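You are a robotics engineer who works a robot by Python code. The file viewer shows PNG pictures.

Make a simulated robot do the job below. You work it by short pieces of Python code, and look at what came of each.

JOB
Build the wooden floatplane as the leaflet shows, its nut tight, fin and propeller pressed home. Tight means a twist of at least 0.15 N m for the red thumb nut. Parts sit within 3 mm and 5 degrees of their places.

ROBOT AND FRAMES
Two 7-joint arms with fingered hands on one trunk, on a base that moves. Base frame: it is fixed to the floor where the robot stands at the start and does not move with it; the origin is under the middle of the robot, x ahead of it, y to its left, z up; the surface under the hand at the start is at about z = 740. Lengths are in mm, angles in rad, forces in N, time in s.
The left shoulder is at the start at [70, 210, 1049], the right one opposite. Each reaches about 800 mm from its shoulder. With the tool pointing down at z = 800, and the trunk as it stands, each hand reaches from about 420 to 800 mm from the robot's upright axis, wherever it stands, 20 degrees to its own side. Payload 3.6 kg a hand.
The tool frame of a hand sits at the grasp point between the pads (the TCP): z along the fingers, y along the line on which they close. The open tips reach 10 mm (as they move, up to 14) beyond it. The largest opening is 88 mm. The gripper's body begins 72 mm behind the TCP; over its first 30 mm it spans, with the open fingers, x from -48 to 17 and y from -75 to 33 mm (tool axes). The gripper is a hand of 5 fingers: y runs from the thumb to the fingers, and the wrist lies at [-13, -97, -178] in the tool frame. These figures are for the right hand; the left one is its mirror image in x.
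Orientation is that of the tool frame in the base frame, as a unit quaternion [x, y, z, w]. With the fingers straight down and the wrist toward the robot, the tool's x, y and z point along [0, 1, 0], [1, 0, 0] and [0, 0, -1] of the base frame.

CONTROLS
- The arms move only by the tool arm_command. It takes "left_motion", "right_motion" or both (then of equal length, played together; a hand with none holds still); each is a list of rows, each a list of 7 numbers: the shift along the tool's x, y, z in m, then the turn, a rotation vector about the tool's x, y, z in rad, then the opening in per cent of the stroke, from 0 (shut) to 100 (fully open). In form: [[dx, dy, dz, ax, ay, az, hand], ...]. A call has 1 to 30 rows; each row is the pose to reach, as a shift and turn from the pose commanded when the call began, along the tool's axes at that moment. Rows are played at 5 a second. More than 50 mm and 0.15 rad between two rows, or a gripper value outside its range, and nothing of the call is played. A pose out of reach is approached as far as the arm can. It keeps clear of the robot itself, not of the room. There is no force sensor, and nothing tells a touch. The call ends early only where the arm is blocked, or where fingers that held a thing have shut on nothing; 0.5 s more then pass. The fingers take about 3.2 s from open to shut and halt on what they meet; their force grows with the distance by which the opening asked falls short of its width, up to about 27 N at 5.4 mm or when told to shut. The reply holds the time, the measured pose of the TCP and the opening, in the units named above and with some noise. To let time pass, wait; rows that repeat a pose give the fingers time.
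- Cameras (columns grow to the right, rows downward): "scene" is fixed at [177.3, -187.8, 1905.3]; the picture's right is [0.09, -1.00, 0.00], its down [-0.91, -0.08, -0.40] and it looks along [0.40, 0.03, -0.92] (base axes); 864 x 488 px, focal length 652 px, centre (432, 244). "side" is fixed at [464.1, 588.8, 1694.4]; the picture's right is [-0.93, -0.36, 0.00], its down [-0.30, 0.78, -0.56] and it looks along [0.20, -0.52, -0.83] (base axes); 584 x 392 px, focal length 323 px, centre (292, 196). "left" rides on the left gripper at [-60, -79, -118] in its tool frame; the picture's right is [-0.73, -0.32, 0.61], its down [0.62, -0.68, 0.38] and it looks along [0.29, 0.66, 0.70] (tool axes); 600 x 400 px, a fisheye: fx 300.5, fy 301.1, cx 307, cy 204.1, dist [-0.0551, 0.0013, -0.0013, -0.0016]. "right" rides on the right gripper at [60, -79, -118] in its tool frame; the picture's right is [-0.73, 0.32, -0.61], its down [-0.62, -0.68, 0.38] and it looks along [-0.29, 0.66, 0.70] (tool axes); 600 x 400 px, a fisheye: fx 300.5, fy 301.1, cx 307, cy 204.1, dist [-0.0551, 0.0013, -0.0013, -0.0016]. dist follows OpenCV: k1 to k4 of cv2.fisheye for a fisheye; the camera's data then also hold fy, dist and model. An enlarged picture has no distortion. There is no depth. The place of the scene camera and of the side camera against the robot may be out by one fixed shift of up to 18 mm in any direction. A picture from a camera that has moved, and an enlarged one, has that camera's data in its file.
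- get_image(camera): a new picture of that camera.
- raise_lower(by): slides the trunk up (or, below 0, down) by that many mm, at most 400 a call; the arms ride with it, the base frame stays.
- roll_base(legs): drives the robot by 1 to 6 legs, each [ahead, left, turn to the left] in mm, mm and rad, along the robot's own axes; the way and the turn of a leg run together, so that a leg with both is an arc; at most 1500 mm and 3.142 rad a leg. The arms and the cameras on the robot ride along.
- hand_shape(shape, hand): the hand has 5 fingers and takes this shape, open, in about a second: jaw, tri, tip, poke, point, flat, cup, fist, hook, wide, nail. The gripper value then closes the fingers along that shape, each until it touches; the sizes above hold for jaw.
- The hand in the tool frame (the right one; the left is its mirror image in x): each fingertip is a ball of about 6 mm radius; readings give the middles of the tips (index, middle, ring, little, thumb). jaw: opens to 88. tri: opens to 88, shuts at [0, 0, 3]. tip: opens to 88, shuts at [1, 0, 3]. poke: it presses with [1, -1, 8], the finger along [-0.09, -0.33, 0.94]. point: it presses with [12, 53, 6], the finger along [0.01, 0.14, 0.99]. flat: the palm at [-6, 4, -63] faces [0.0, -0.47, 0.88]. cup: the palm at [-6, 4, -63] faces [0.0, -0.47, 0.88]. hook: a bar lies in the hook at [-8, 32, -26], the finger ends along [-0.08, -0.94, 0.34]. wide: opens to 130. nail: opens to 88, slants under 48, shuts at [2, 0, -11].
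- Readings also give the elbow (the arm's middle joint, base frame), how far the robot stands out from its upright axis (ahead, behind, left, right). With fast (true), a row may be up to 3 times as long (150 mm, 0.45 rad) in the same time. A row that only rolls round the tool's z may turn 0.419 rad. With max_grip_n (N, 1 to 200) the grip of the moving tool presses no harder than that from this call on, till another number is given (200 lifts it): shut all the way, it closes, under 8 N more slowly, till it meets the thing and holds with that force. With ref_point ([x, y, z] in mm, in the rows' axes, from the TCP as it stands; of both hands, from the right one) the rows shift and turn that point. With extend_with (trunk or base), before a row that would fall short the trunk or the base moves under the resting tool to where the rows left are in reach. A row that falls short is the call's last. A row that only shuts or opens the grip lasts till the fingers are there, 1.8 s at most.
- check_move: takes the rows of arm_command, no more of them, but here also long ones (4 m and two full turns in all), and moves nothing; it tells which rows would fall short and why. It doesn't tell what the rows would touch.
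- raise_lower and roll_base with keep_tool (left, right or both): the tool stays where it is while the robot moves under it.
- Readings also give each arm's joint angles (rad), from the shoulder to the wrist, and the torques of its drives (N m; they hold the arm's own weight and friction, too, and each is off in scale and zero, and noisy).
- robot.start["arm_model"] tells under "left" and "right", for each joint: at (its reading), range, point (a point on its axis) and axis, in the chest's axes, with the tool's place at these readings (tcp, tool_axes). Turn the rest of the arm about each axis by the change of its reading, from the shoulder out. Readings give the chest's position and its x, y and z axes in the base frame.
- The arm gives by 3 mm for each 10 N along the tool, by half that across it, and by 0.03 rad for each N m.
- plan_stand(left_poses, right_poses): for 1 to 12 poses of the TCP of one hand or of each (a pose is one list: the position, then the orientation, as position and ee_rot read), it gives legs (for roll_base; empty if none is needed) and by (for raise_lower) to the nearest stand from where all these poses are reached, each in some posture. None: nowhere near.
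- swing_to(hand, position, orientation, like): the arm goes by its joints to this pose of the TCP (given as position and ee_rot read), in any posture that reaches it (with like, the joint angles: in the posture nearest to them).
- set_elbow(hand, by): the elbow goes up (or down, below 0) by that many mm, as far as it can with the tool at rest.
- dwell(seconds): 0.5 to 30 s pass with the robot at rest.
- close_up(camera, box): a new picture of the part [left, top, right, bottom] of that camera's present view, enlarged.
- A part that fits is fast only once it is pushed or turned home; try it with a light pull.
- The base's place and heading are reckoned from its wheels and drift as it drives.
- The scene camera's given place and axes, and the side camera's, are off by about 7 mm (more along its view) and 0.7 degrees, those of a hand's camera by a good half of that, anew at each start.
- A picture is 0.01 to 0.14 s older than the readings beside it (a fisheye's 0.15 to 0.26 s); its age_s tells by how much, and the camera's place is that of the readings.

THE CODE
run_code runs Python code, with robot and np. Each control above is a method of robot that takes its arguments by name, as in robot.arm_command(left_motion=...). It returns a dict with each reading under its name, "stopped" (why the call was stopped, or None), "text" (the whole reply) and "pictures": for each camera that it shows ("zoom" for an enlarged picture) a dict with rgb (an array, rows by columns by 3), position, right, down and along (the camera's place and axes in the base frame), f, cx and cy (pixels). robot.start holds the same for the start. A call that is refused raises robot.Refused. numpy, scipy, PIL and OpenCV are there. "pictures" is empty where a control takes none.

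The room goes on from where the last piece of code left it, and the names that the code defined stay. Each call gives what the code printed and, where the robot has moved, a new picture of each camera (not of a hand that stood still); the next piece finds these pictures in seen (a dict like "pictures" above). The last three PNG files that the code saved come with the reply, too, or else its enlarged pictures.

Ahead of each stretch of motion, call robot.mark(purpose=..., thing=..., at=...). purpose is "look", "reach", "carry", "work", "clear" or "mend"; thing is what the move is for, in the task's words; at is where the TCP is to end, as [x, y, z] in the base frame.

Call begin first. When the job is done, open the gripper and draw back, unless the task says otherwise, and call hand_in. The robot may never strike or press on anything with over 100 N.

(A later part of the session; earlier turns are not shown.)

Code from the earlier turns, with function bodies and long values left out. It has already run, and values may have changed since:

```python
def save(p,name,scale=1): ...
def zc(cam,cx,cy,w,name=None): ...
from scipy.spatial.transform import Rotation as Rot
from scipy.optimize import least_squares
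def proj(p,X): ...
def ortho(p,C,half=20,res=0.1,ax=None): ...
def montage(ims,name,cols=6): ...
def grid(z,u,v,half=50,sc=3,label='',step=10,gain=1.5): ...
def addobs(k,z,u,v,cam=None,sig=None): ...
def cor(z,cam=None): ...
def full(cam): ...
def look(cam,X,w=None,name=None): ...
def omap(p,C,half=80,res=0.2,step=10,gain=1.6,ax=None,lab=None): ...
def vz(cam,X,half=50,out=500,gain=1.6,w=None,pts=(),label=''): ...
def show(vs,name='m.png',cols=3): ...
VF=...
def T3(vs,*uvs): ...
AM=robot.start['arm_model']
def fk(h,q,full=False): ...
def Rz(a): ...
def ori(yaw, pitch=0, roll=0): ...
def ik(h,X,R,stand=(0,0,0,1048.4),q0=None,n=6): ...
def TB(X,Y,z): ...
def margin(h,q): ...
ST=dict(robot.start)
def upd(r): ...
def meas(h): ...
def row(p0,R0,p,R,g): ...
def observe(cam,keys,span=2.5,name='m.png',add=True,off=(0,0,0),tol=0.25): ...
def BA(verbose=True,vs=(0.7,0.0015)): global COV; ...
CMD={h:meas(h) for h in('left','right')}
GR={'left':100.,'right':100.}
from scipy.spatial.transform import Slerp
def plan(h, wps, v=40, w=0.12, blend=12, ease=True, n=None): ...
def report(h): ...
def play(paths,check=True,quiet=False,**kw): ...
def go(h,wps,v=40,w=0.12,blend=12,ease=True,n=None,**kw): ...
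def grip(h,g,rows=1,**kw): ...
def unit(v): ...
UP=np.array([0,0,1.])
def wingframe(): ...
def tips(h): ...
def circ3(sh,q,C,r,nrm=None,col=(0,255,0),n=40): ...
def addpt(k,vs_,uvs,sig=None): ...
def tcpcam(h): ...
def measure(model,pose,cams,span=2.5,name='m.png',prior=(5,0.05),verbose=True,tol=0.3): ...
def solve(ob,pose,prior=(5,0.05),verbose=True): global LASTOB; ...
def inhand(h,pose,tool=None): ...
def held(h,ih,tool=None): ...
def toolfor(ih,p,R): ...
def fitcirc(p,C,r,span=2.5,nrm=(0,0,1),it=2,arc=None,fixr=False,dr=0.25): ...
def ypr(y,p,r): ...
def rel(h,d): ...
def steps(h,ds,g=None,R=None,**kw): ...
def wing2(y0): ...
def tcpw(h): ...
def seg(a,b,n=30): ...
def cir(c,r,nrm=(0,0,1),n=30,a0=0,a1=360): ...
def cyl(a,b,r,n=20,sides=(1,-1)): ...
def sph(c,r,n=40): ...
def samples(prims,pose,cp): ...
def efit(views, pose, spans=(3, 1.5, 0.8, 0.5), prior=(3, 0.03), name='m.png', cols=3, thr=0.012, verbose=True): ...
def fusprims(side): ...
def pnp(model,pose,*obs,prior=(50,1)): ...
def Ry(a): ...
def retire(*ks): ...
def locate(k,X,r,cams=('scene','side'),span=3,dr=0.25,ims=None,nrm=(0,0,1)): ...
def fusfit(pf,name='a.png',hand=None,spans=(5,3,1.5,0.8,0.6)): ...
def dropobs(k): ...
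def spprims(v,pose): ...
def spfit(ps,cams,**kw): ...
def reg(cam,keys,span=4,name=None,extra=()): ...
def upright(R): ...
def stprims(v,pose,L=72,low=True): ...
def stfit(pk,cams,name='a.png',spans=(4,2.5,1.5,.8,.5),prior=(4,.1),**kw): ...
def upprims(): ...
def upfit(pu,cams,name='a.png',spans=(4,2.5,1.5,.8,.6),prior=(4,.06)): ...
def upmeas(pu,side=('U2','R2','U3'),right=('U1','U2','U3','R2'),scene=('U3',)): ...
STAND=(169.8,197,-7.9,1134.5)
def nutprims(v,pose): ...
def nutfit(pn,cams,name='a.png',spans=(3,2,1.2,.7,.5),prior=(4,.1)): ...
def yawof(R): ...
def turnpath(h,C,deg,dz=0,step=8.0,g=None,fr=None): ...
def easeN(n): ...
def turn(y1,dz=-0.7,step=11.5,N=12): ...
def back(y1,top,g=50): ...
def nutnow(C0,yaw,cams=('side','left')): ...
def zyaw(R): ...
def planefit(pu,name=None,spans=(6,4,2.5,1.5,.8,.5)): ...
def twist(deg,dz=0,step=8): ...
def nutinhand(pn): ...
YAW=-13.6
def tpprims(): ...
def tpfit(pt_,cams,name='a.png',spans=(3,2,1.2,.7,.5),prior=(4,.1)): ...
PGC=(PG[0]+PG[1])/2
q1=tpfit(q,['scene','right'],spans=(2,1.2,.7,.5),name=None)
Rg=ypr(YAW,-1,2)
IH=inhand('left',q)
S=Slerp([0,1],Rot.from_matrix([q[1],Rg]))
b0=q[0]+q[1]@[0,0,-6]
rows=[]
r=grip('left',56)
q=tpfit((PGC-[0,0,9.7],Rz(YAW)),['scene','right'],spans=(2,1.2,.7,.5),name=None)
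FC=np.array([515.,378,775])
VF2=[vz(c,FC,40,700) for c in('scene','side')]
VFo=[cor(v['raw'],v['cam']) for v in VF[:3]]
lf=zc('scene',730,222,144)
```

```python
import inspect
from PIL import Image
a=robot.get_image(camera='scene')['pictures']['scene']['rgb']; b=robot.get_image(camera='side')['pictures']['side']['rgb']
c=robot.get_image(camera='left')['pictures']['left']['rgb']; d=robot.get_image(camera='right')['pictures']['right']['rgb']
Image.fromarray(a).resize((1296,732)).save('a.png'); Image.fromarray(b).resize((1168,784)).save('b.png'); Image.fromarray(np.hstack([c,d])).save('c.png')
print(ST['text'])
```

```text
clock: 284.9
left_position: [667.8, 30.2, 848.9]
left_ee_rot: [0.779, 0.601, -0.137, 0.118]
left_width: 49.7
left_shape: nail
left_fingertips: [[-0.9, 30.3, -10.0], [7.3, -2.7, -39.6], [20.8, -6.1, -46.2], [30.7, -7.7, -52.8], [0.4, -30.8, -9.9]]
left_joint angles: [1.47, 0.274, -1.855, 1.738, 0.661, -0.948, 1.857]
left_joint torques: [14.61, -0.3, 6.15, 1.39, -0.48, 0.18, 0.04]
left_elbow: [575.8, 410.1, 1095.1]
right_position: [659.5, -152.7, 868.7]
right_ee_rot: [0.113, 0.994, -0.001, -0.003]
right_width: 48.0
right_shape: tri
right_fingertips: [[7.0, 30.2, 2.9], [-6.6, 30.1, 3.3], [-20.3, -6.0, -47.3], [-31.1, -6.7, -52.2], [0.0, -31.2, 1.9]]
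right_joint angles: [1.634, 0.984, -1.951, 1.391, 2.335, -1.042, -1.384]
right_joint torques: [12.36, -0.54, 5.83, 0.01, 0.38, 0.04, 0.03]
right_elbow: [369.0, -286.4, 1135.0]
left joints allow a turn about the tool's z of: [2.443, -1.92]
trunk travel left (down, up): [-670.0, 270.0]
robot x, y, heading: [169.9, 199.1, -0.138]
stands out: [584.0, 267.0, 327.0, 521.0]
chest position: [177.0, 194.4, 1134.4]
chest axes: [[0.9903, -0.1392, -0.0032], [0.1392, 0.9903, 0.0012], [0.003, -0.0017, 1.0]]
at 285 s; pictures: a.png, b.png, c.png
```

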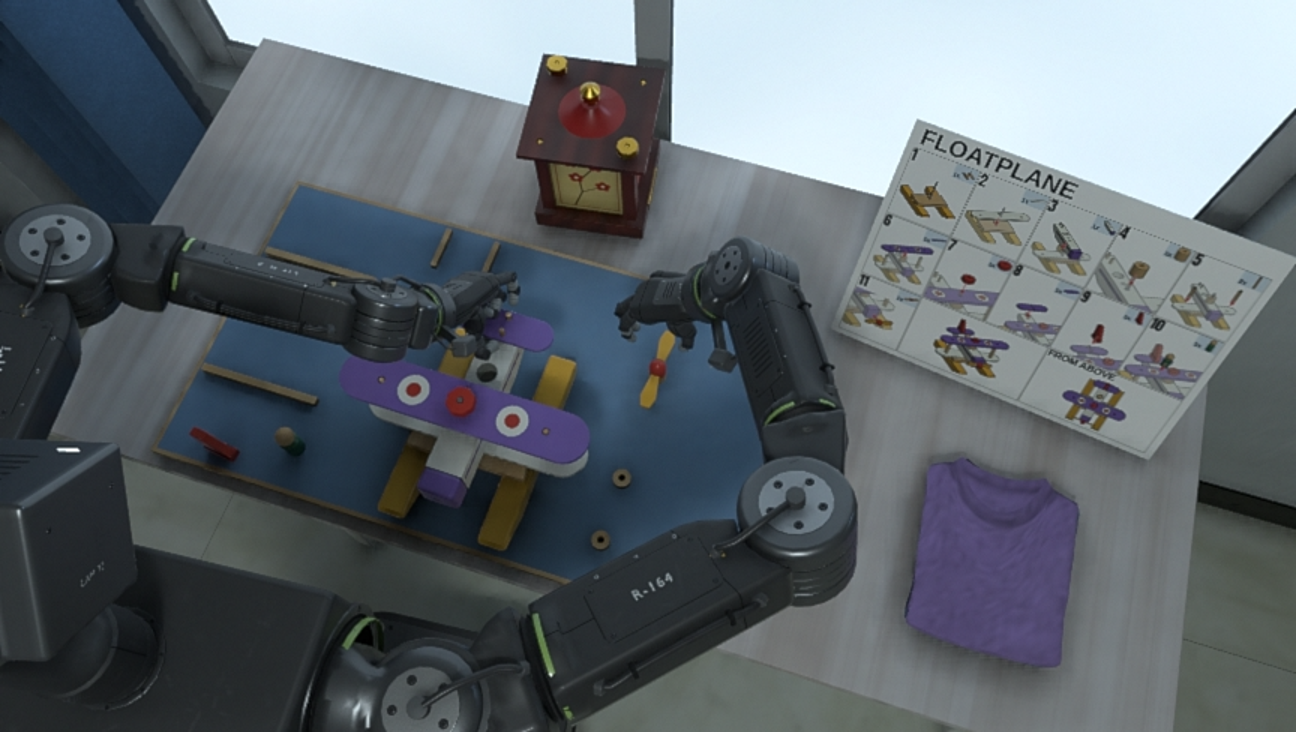

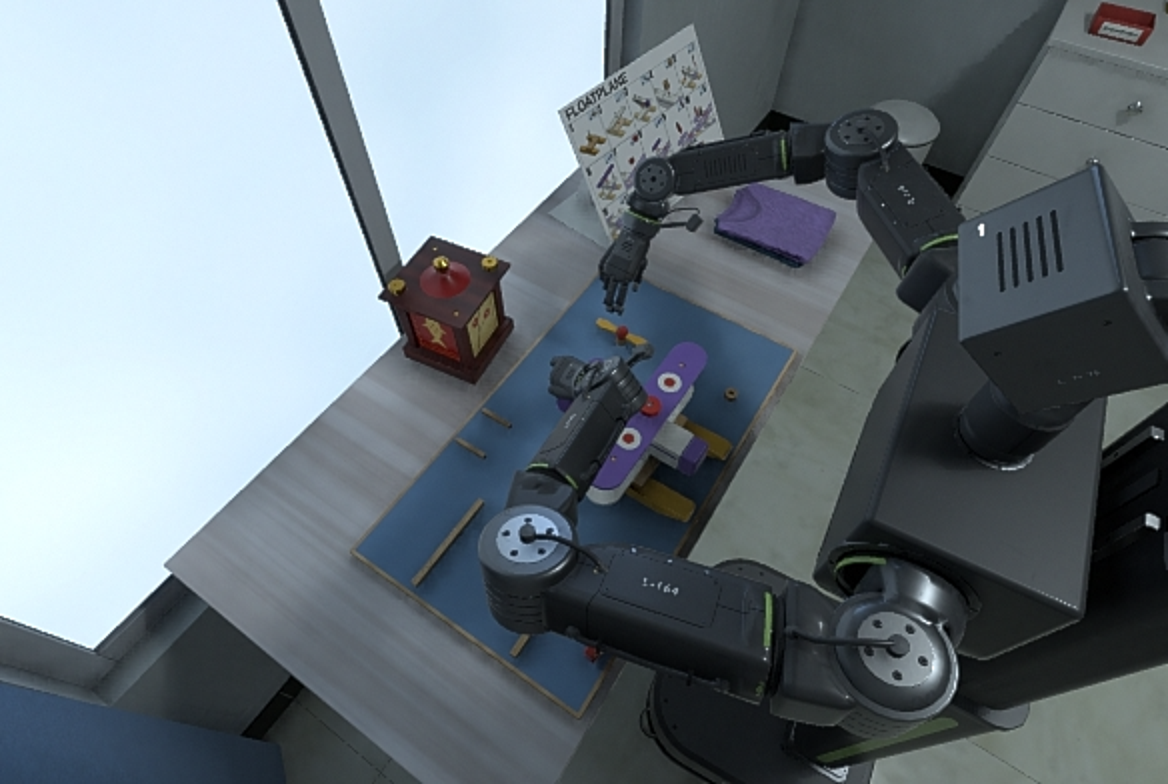

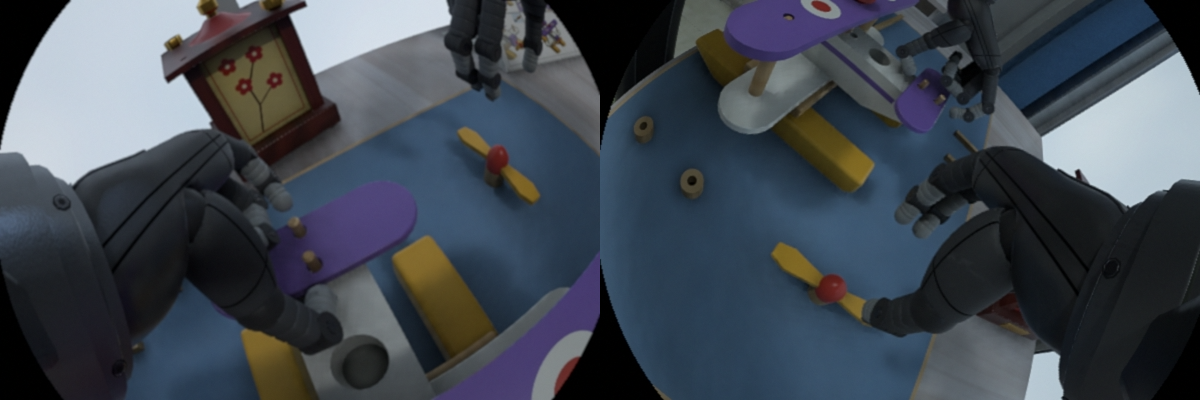

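```python
V=[vz('scene',(516,379,775),45,700,gain=2.2), vz('scene',(526,290,775),35,700,gain=2.2)]
show(V,'a.png',2)
z=robot.close_up(camera='scene',box=[690,185,834,310])['pictures']['zoom']['rgb']; print(z.shape); Image.fromarray(np.clip(z*1.6,0,255).astype(np.uint8)).resize((z.shape[1]*2,z.shape[0]*2),Image.LANCZOS).save('b.png')
z=robot.close_up(camera='scene',box=[550,165,694,265])['pictures']['zoom']['rgb']; print(z.shape); Image.fromarray(np.clip(z*1.6,0,255).astype(np.uint8)).resize((z.shape[1]*2,z.shape[0]*2),Image.LANCZOS).save('c.png')
```

```text
(488, 864, 3)
(488, 864, 3)
at 285 s; pictures: a.png, b.png, c.png
```

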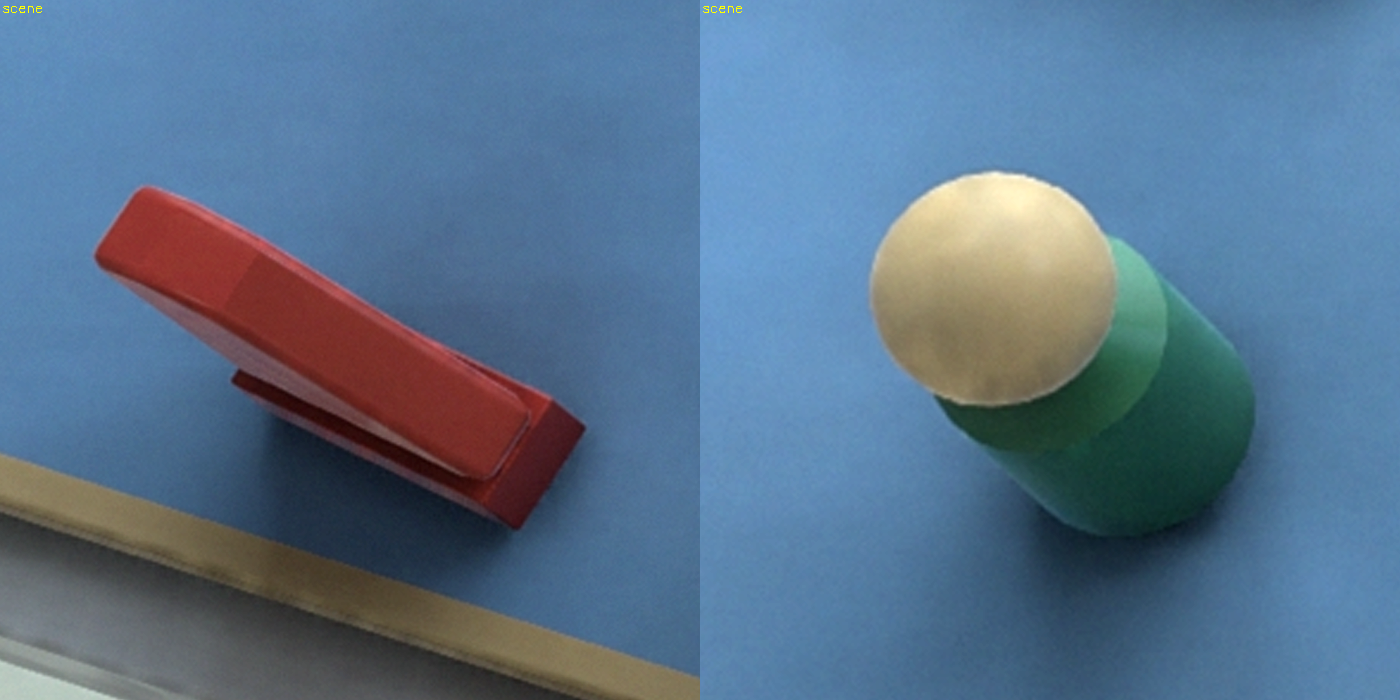

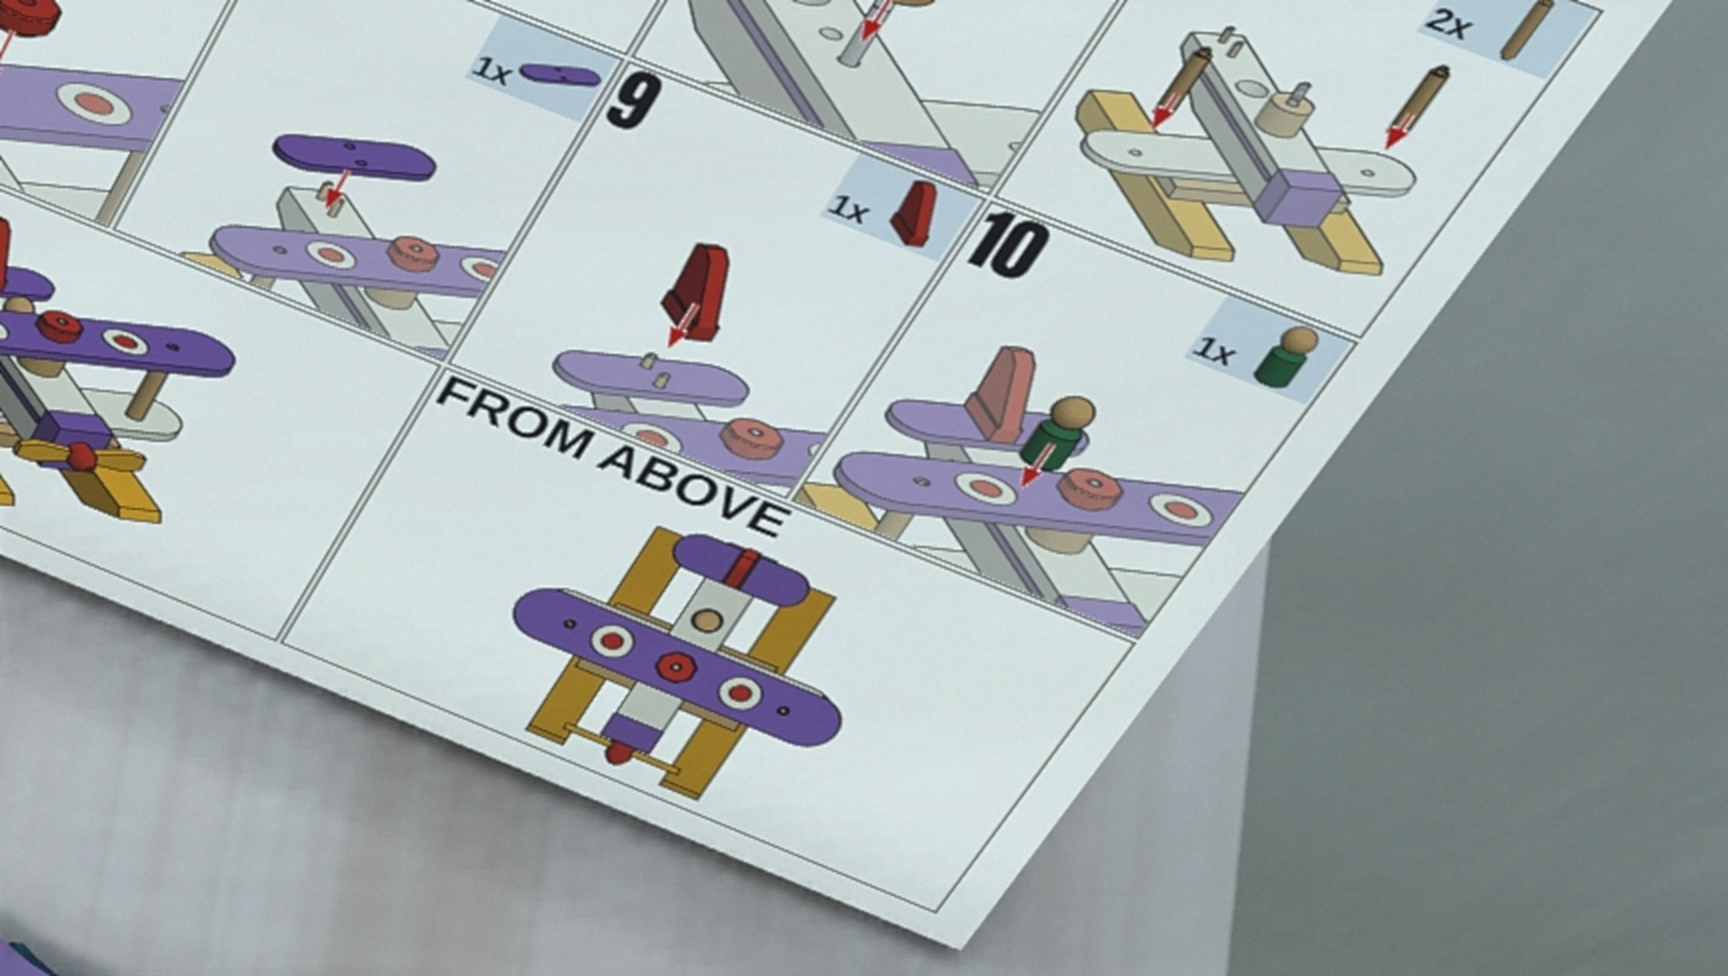

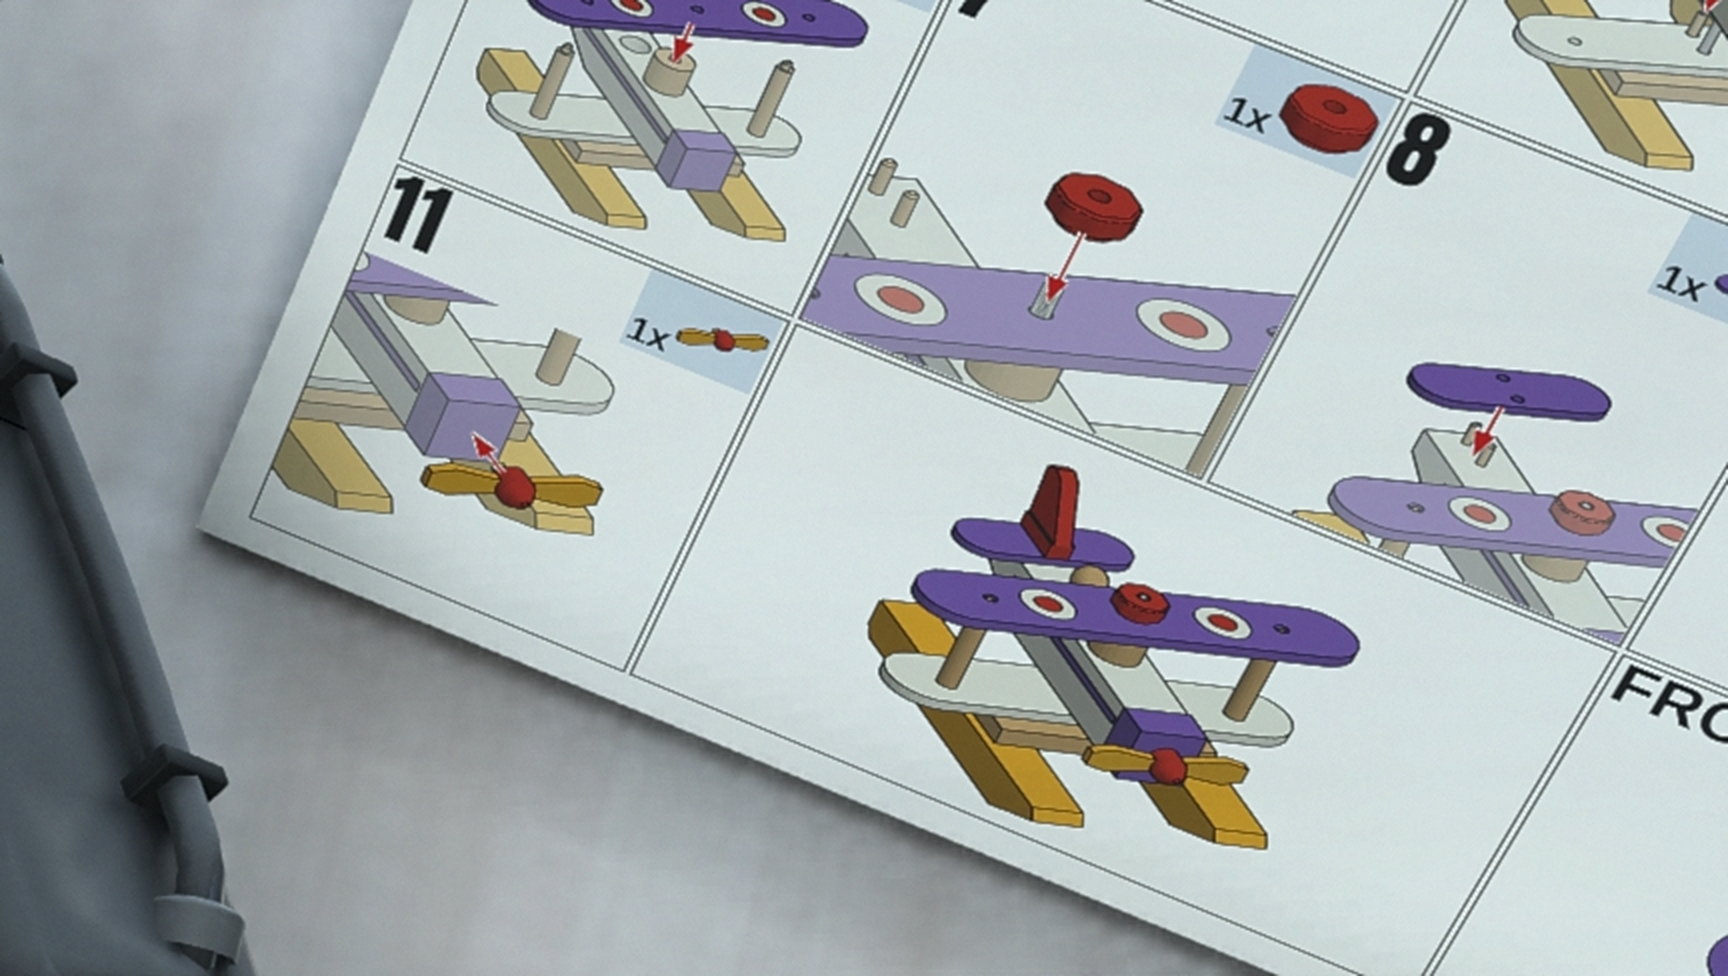

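```python
AX=Rz(YAW)@np.array([1,0,0.]); LAT=Rz(YAW)@np.array([0,1,0.])
NOSE=np.array([550.6,59.6,823.8])-95*AX
reg('right',['Fc3','SK1','SK2'])
V=[vz('scene',NOSE,45,600,gain=2.5), vz('side',NOSE,45,600,gain=2.5), vz('right',(659,-152,770),35,600,gain=2.2), vz('left',(659,-152,770),35,600,gain=2.2), vz('scene',(659,-152,770),60,600,gain=2.2), vz('side',(659,-152,770),60,600,gain=2.2)]
show(V,'a.png',3)
q0=np.array(ST['left_joint angles'])
print(np.array(AM['left']['range']).T)
for dz in(0,30,60,100):
    S=(169.8,197,-7.9,1134.5+dz)
    for nm,X,R in(('fin',(516,380,785),ori(-20)),('finup',(516,380,870),ori(-20)),('finpl',(667.5,31.6,890),ori(-103.6)),('finpl hi',(667.5,31.6,940),ori(-103.6)),('pil',(526,290,790),ori(-40)),('pil60',(526,290,790),ori(-70)),('pilpl',(607,46,875),ori(-100))):
        e,q,el=ik('left',X,R,S,q0); print(dz,nm,round(e,2),q,round(margin('left',q),2),el)
```

```text
reg right [-0.58 -0.35  0.29  0.14  0.04  0.31] Fc3:0.03 SK1:0.08 SK2:0.09
[[-1.15 -0.4  -2.57  0.03 -2.86 -1.41 -3.  ]
 [ 2.97  2.57  2.57  2.51  2.86  1.41  3.  ]]
0 fin 3.77 [ 0.43  1.41 -1.25  2.51  0.14 -0.97  1.29] 0.0 [ 346.01  685.92 1070.17]
0 finup 45.07 [ 0.84  1.53 -1.27  2.51  0.81 -0.91  0.95] 0.0 [ 341.9   693.53 1115.71]
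0 finpl 0.01 [ 1.85  0.04 -2.27  1.27 -0.33  0.64  1.96] 0.29 [ 562.2   345.43 1201.58]
0 finpl hi 0.01 [ 1.65  0.2  -1.75  1.3   2.12 -0.92 -0.75] 0.49 [ 573.   385.6 1153.3]
0 pil 0.01 [ 0.88  1.15 -1.6   2.46  0.32 -1.    1.03] 0.05 [ 418.63  644.56 1037.23]
0 pil60 0.0 [ 0.89  1.2  -1.51  2.34  0.88 -0.7   0.18] 0.18 [ 412.08  652.87 1049.48]
0 pilpl 0.02 [ 1.64  0.28 -1.92  1.62  1.91 -0.63 -0.46] 0.65 [ 573.13  411.   1146.07]
30 fin 0.01 [ 0.28  1.35 -1.18  2.45  0.05 -0.95  1.29] 0.07 [ 342.35  681.36 1078.92]
30 finup 34.07 [ 0.68  1.5  -1.27  2.51  0.55 -0.88  1.09] 0.0 [ 344.26  691.81 1132.95]
30 finpl 0.03 [ 1.57  0.15 -1.91  1.24  2.2  -0.77 -0.88] 0.55 [ 572.73  372.92 1155.44]
30 finpl hi 0.06 [ 1.61  0.19 -1.79  1.29  2.12 -0.87 -0.79] 0.54 [ 573.39  382.81 1170.92]
30 pil 0.01 [ 0.58  1.11 -1.36  2.38  0.27 -0.97  0.93] 0.13 [ 395.6   641.68 1032.68]
30 pil60 0.01 [ 0.77  1.16 -1.46  2.27  0.82 -0.67  0.15] 0.25 [ 408.31  647.94 1060.51]
30 pilpl 0.03 [ 1.53  0.28 -1.88  1.59  1.81 -0.65 -0.46] 0.68 [ 572.67  411.28 1144.96]
60 fin 0.01 [ 0.27  1.3  -1.23  2.36 -0.03 -0.92  1.32] 0.16 [ 343.39  675.39 1091.92]
60 finup 19.1 [ 0.55  1.46 -1.28  2.51  0.3  -0.91  1.22] 0.0 [ 346.48  688.88 1146.  ]
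60 finpl 0.03 [ 1.51  0.14 -1.92  1.2   2.18 -0.74 -0.93] 0.54 [ 571.14  367.96 1166.45]
60 finpl hi 0.02 [ 1.73  0.11 -2.1   1.26 -0.65  0.69  2.14] 0.47 [ 570.    362.02 1228.77]
60 pil 0.02 [ 0.76  1.08 -1.64  2.3   0.15 -0.89  1.09] 0.21 [ 416.36  633.86 1070.63]
60 pil60 0.02 [ 0.76  1.12 -1.53  2.19  0.76 -0.6   0.17] 0.33 [ 412.21  641.32 1080.6 ]
60 pilpl 0.03 [ 1.44  0.27 -1.86  1.55  1.75 -0.64 -0.48] 0.67 [ 569.9   409.4  1148.61]
100 fin 0.04 [ 0.3   1.22 -1.34  2.23 -0.13 -0.86  1.39] 0.29 [ 349.25  665.65 1112.37]
100 finup 0.02 [ 0.3   1.38 -1.17  2.49  0.09 -0.97  1.28] 0.03 [ 342.23  683.96 1157.95]
100 finpl 0.02 [ 1.39  0.12 -1.86  1.12  2.09 -0.75 -0.96] 0.52 [ 565.18  362.95 1170.77]
100 finpl hi 0.02 [ 1.54  0.14 -1.94  1.21  2.21 -0.74 -0.92] 0.54 [ 571.94  368.54 1216.01]
100 pil 0.02 [ 0.62  1.03 -1.57  2.18  0.07 -0.83  1.07] 0.34 [ 405.73  625.88 1085.67]
100 pil60 0.02 [ 0.74  1.06 -1.59  2.07  0.68 -0.51  0.19] 0.44 [ 416.69  630.64 1105.05]
100 pilpl 0.03 [ 1.37  0.24 -1.89  1.47  1.74 -0.6  -0.54] 0.65 [ 565.71  401.79 1165.42]
at 285 s; pictures: a.png
```

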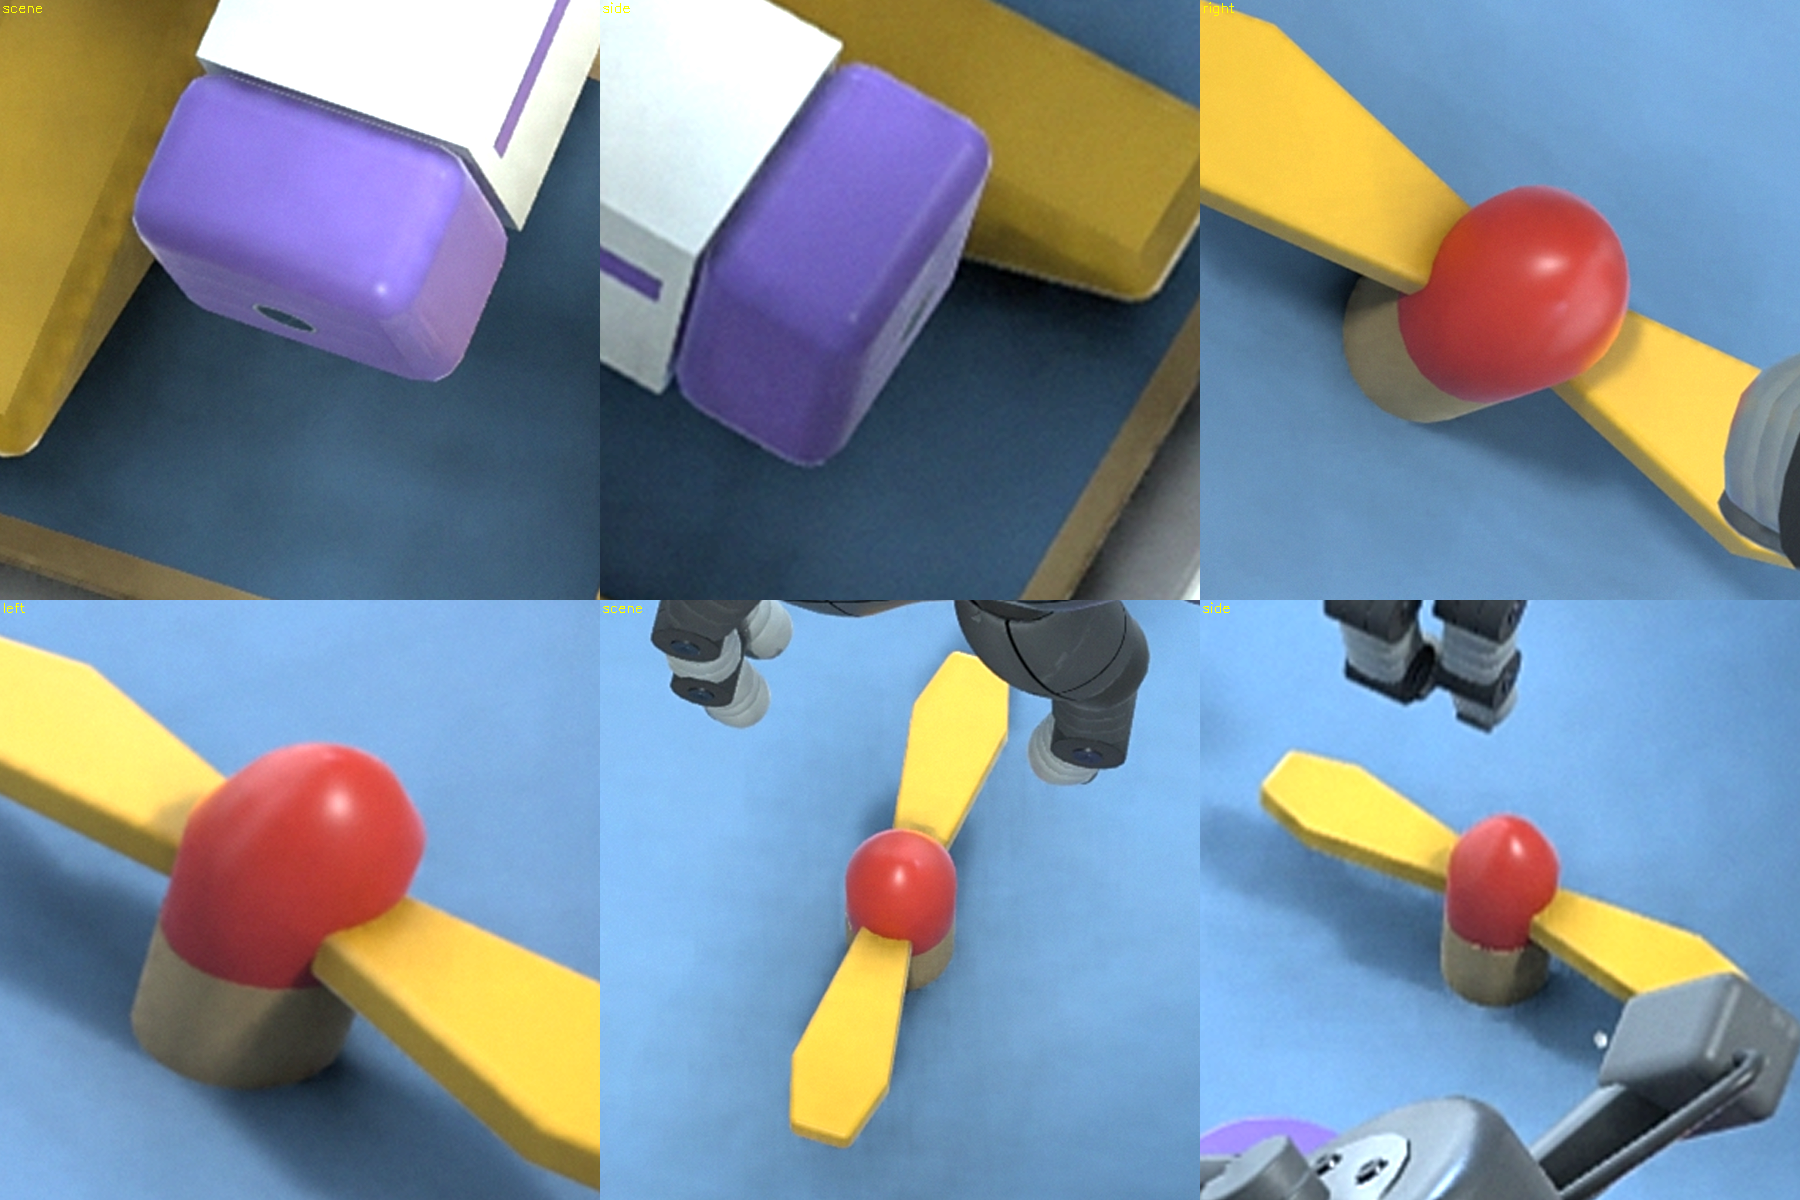

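```python
NH=T3(V[:2],(285,318),(913-600,320)); print('s,lat',(NH-[550.6,59.6,0])@AX,(NH-[550.6,59.6,0])@LAT)
RINS=np.c_[-LAT,-UP,AX]; print(np.linalg.det(RINS))
qL=np.array(ST['left_joint angles']); qR=np.array(ST['right_joint angles'])
def evalstand(S,verbose=False):
    ms=[]
    for h,q,L in(('left',qL,(('finup',(516,380,850),ori(-20)),('fin',(516,380,785),ori(-20)),('mid',(600,200,930),ori(-60)),('finpl hi',(667.5,31.6,930),ori(-103.6)),('finpl',(667.5,31.6,885),ori(-103.6)),('hold',NH+15*AX+[0,0,8],ori(-103.6)))),
               ('right',qR,(('pup',(659,-152,870),ori(77.3)),('pp',(659,-152,775),ori(77.3)),('mid',(530,-50,880),Slerp([0,1],Rot.from_matrix([ori(77.3),RINS]))(0.5).as_matrix()),('pre',NH-45*AX,RINS),('ins',NH-10*AX,RINS)))):
        for nm,X,R in L:
            e,q,el=ik(h,X,R,S,q,n=1); m=margin(h,q)-e/100; m=min(m,q[3]-0.45); ms.append(m)
            if verbose: print(h,nm,round(e,2),q,round(m,2),el)
    return np.array(ms)
res=[]
for x in(-60,-30,0,30,60):
    for y in(80,130,180,225):
        for hd in(-7.9,-20):
            for z in(1080,1134.5,1200):
                m=evalstand((x,y,hd,z)); res.append((m.min(),x,y,hd,z,m))
res.sort(key=lambda r:-r[0])
for r in res[:25]: print(round(r[0],2),r[1:5],r[5])
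```

```text
[455.58  83.97 822.81] [0.01 0.01]
s,lat -98.08601013086599 1.3446139122939529
1.0
-0.17 (60, 180, -7.9, 1080) [ 0.14  0.21  0.48 -0.15 -0.13  0.53  0.01 -0.17  0.32 -0.14 -0.  ]
-0.23 (60, 130, -7.9, 1080) [ 0.19  0.26  0.46  0.11  0.16  0.52  0.12  0.17  0.35 -0.23 -0.08]
-0.25 (30, 80, -7.9, 1080) [ 0.37  0.43  0.4  -0.    0.04  0.47  0.09 -0.25  0.37 -0.24 -0.09]
-0.26 (30, 130, -7.9, 1134.5) [ 0.35  0.46  0.5  -0.25 -0.25  0.52 -0.25 -0.26  0.37 -0.19 -0.04]
-0.26 (30, 130, -7.9, 1080) [ 0.3   0.36  0.45 -0.23 -0.25  0.64 -0.15 -0.26  0.35 -0.11  0.01]
-0.26 (30, 180, -7.9, 1080) [ 0.25  0.32  0.48 -0.26 -0.26  0.53 -0.15 -0.26  0.34 -0.02  0.02]
-0.26 (0, 80, -7.9, 1080) [ 0.48  0.54  0.4  -0.19 -0.26  0.49 -0.26 -0.26  0.37 -0.13 -0.  ]
-0.26 (0, 130, -7.9, 1080) [ 0.41  0.47  0.44 -0.26 -0.26  0.46 -0.25 -0.26  0.36 -0.    0.04]
-0.26 (30, 180, -7.9, 1134.5) [ 0.3   0.41  0.52 -0.25 -0.26  0.55 -0.25 -0.25  0.36 -0.11 -0.05]
-0.26 (60, 180, -7.9, 1134.5) [ 0.2   0.31  0.52 -0.15 -0.25  0.55  0.03 -0.26  0.34 -0.24 -0.1 ]
-0.26 (30, 130, -7.9, 1200) [ 0.46  0.61  0.57 -0.26 -0.26  0.55 -0.26 -0.26  0.38 -0.23 -0.11]
-0.26 (0, 130, -7.9, 1134.5) [ 0.46  0.56  0.5  -0.26 -0.26  0.49 -0.26 -0.26  0.38 -0.07 -0.  ]
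-0.26 (30, 225, -7.9, 1080) [ 0.24  0.31  0.49 -0.26 -0.26  0.5  -0.23 -0.26  0.33 -0.02 -0.01]
-0.26 (60, 180, -7.9, 1200) [ 0.31  0.47  0.57 -0.25 -0.26  0.57 -0.25 -0.26  0.36  0.27  0.31]
-0.26 (0, 80, -7.9, 1134.5) [ 0.53  0.63  0.48 -0.26 -0.26  0.48 -0.26 -0.26  0.38 -0.19 -0.04]
-0.26 (60, 180, -20, 1080) [ 0.02  0.1   0.43  0.22  0.26  0.47 -0.23 -0.26  0.46 -0.16 -0.01]
-0.26 (60, 225, -7.9, 1200) [ 0.3   0.46  0.57 -0.26 -0.26  0.58 -0.26 -0.26  0.37  0.18  0.33]
-0.26 (30, 225, -7.9, 1134.5) [ 0.29  0.4   0.53 -0.26 -0.26  0.56 -0.26 -0.26  0.36 -0.24 -0.17]
-0.26 (60, 180, -20, 1134.5) [ 0.08  0.21  0.49  0.27  0.31  0.53 -0.26 -0.26  0.4  -0.24 -0.08]
-0.26 (60, 225, -7.9, 1080) [ 0.12  0.2   0.49 -0.26 -0.26  0.55 -0.06 -0.26  0.31 -0.09 -0.06]
-0.26 (30, 130, -20, 1080) [ 0.19  0.26  0.41  0.15  0.2   0.49 -0.26 -0.26  0.39 -0.18 -0.04]
-0.28 (60, 225, -7.9, 1134.5) [ 0.18  0.3   0.53 -0.26 -0.26  0.56 -0.16 -0.26  0.38 -0.28 -0.26]
-0.29 (30, 180, -7.9, 1200) [ 0.41  0.57  0.57 -0.26 -0.26  0.55 -0.26 -0.29  0.38  0.25  0.29]
-0.29 (60, 130, -20, 1080) [ 0.09  0.17  0.3   0.23  0.27  0.38 -0.25 -0.26  0.45 -0.29 -0.14]
-0.3 (0, 180, -7.9, 1080) [ 0.37  0.43  0.46 -0.28 -0.26  0.47 -0.3  -0.26  0.35  0.01  0.05]
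at 285 s; pictures: none, as the robot has not moved
```

```python
S=(169.8,197,-7.9,1134.5+90)
for nm,X in(('pp',(659,-152,772)),('pup',(659,-152,870))): print(nm,ik('right',X,ori(77.3),S,qR,1))
robot.mark(purpose='clear',thing='tailplane',at=[669,30,936])
z0=ST['chest position'][2]
r=upd(robot.raise_lower(by=90)); print(r['text'])
for h in CMD: CMD[h]=(CMD[h][0]+[0,0,90.],CMD[h][1]); report(h)
```

```text
pp (np.float64(0.0032548971351610057), array([ 0.96,  0.73, -1.39,  0.89,  2.09, -1.05, -1.67]), array([ 387.32, -229.68, 1086.1 ]))
pup (np.float64(0.008578006937056085), array([ 1.16,  0.91, -1.5 ,  1.22,  2.1 , -1.08, -1.45]), array([ 369.88, -270.23, 1143.5 ]))
clock: 286.6
left_position: [667.2, 28.9, 937.9]
left_ee_rot: [0.779, 0.601, -0.137, 0.118]
left_width: 49.7
left_shape: nail
left_fingertips: [[-0.9, 30.3, -10.0], [7.3, -2.7, -39.6], [20.9, -6.7, -45.3], [30.1, -6.9, -51.5], [0.4, -30.8, -9.9]]
left_joint angles: [1.487, 0.271, -1.871, 1.742, 0.667, -0.939, 1.871]
left_joint torques: [14.32, -0.52, 6.39, 1.6, -0.53, 0.11, 0.05]
left_elbow: [576.1, 407.1, 1191.2]
right_position: [658.3, -151.5, 958.3]
right_ee_rot: [0.113, 0.994, -0.001, -0.003]
right_width: 48.0
right_shape: tri
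right_fingertips: [[7.0, 30.2, 2.9], [-6.6, 30.1, 3.3], [-20.3, -6.0, -47.3], [-31.1, -6.7, -52.2], [0.0, -31.2, 1.9]]
right_joint angles: [1.651, 0.983, -1.97, 1.393, 2.347, -1.038, -1.388]
right_joint torques: [12.87, -0.21, 5.71, 0.35, 0.31, 0.04, 0.07]
right_elbow: [373.8, -286.0, 1225.9]
trunk travel left (down, up): [-760.0, 180.0]
robot x, y, heading: [169.9, 199.1, -0.138]
stands out: [584.0, 267.0, 326.0, 522.0]
chest position: [177.3, 195.8, 1222.3]
chest axes: [[0.9903, -0.1392, -0.0035], [0.1392, 0.9903, 0.0013], [0.0033, -0.0017, 1.0]]
left t 286.6 cmd [669.44  30.3  936.43] meas-cmd [-2.24 -1.4   1.47] mrad [-0.73  1.5  -0.16] w 49.7 q [1.487, 0.271, -1.871, 1.742, 0.667, -0.939, 1.871] chest z 1222.3
right t 286.6 cmd [ 659. -152.  960.] meas-cmd [-0.7  0.5 -1.7] mrad [-1.32  6.18 -4.74] w 48.0 q [1.651, 0.983, -1.97, 1.393, 2.347, -1.038, -1.388] chest z 1222.3
at 287 s; pictures: scene, right, left, side
```

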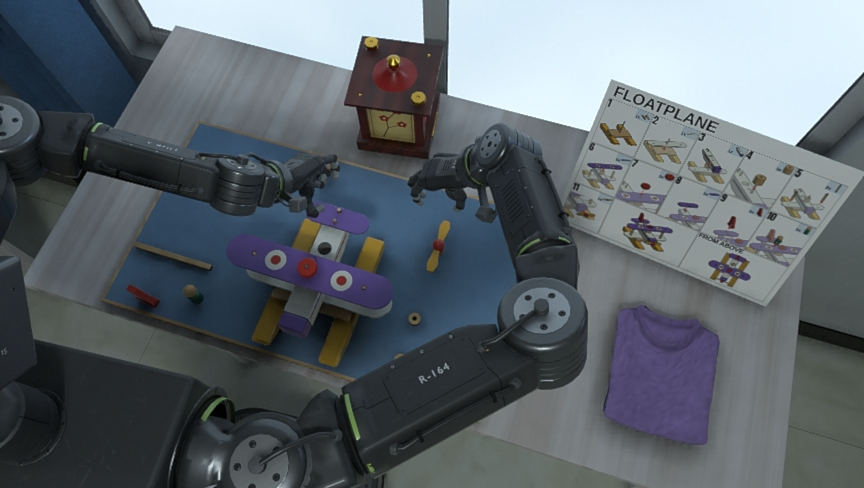

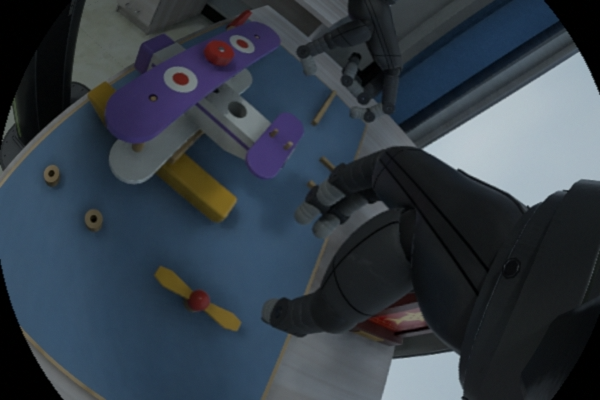

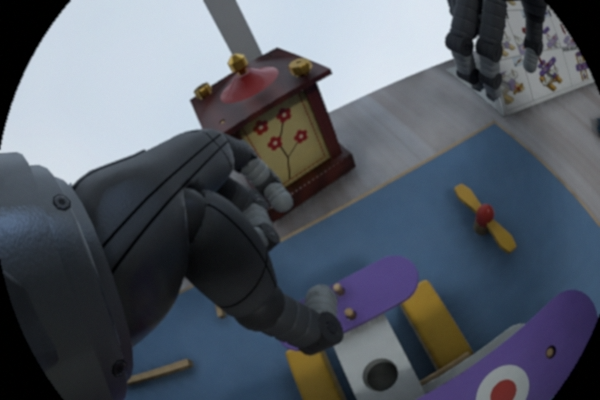

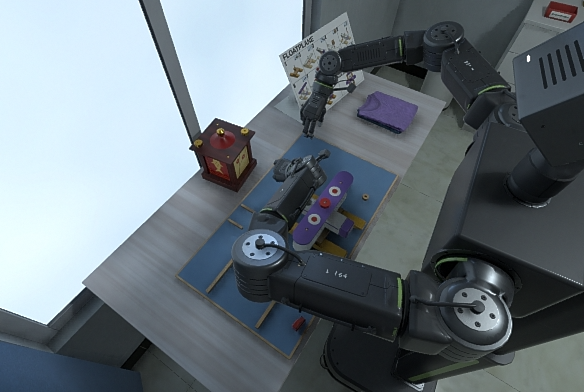

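```python
VF=[vz('scene',(516,379,775),40,900,gain=2.6), vz('side',(516,379,775),40,900,gain=2.6)]
show(VF,'a.png',2)
```

```text
at 287 s; pictures: a.png
```

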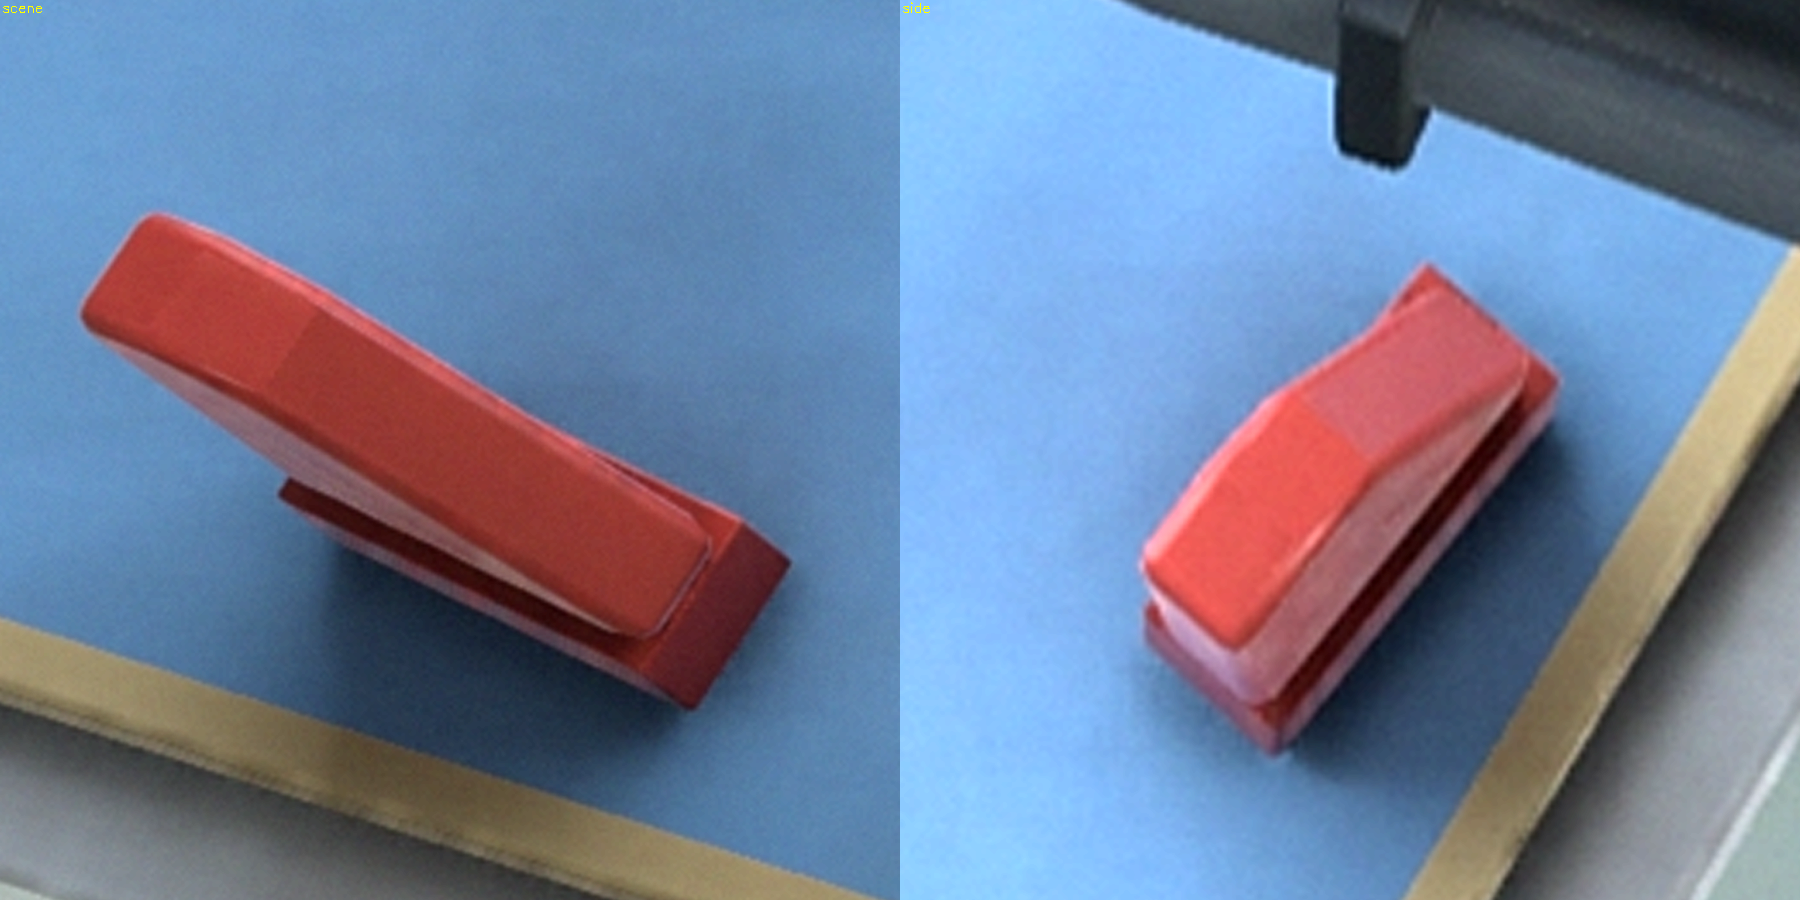

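```python
sc,sd=VF
ob=[(sc,(-1,-1,1),(741,517)),(sd,(-1,-1,1),(527,263)),(sc,(-1,1,1),(640,668)),(sd,(-1,1,1),(660,379)),(sc,(1,1,1),(277,493)),(sd,(1,-1,1),(245,610)),(sc,(-1,-1,0),(791,563)),(sc,(-1,1,0),(693,711)),(sd,(1,1,0),(377,756)),(sd,(1,-1,0),(246,637))]
def f(x):
    R=Rz(x[3]); return np.concatenate([proj(v,x[:3]+R@(np.array(m)*x[4:7]))-uv for v,m,uv in ob])
s=least_squares(f,[515.8,378.8,748.6,70,20,7.5,12]); print(s.x,s.fun.round(1))
FINP=(s.x[:3].copy(),Rz(s.x[3]))
for a,b in(((320,316),(405,398)),((268,387),(468,455)),((152,213),(243,560)),((82,318),(335,648))):
    X=T3(VF,a,b); print('   local',FINP[1].T@(X-FINP[0]))
for a,b in(((708,540),(545,288)),((648,635),(625,360))):
    X=T3(VF,a,b); print('   local',FINP[1].T@(X-FINP[0]))
```

```text
[515.28 379.33 749.38  69.81  19.66   7.76  11.93] [-1.6  2.6 -0.7 -0.7 -0.   1.6 -1.8 -1.  -0.7  1.1  0.7 -1.8  0.5 -1.2  0.2 -0.4 -0.6  0.5 -0.8  0.6]
[519.85 381.52 798.94] [0.1 0.1]
   local [ 3.64 -3.54 49.56]
[513.04 384.15 799.25] [0.02 0.02]
   local [ 3.76  3.77 49.87]
[528.28 398.93 798.62] [0.03 0.03]
   local [22.89 -5.44 49.24]
[518.42 402.77 798.01] [0.04 0.04]
   local [23.09  5.14 48.63]
[513.35 359.99 762.41] [0.02 0.02]
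   local [-18.81  -4.86  13.03]
[504.39 363.31 761.93] [0.13 0.13]
   local [-18.79   4.69  12.55]
at 287 s; pictures: none, as the robot has not moved
```

```python
FINP=(np.array([515.3,379.3,749.0]),Rz(69.8))
GF=FINP[0]+FINP[1]@[5.5,0,31]; RF=ori(-20.2)
robot.mark(purpose='reach',thing='fin',at=GF.tolist())
upd(robot.hand_shape(shape='tri',hand='left')); GR['left']=100
go('left',[((590,255,915),ori(-18,0,-8),60),(GF+[0,0,62],RF,42),(GF+[0,0,36],RF,40)],v=40,blend=25)
print(ST['left_fingertips'])
```

```text
left t 291.2 cmd [517.2  384.46 816.  ] meas-cmd [-1.3   1.24 -1.6 ] mrad [-5.07  3.78  1.57] w 34.8 q [1.075, 1.304, -2.119, 2.363, -0.136, -0.908, 1.614] chest z 1224.2
[[-7.3, 23.2, 3.1], [6.9, 23.2, 2.8], [20.9, -6.7, -45.3], [31.3, -6.7, -51.7], [-0.1, -23.0, 2.1]]
at 291 s; pictures: scene, left, side
```

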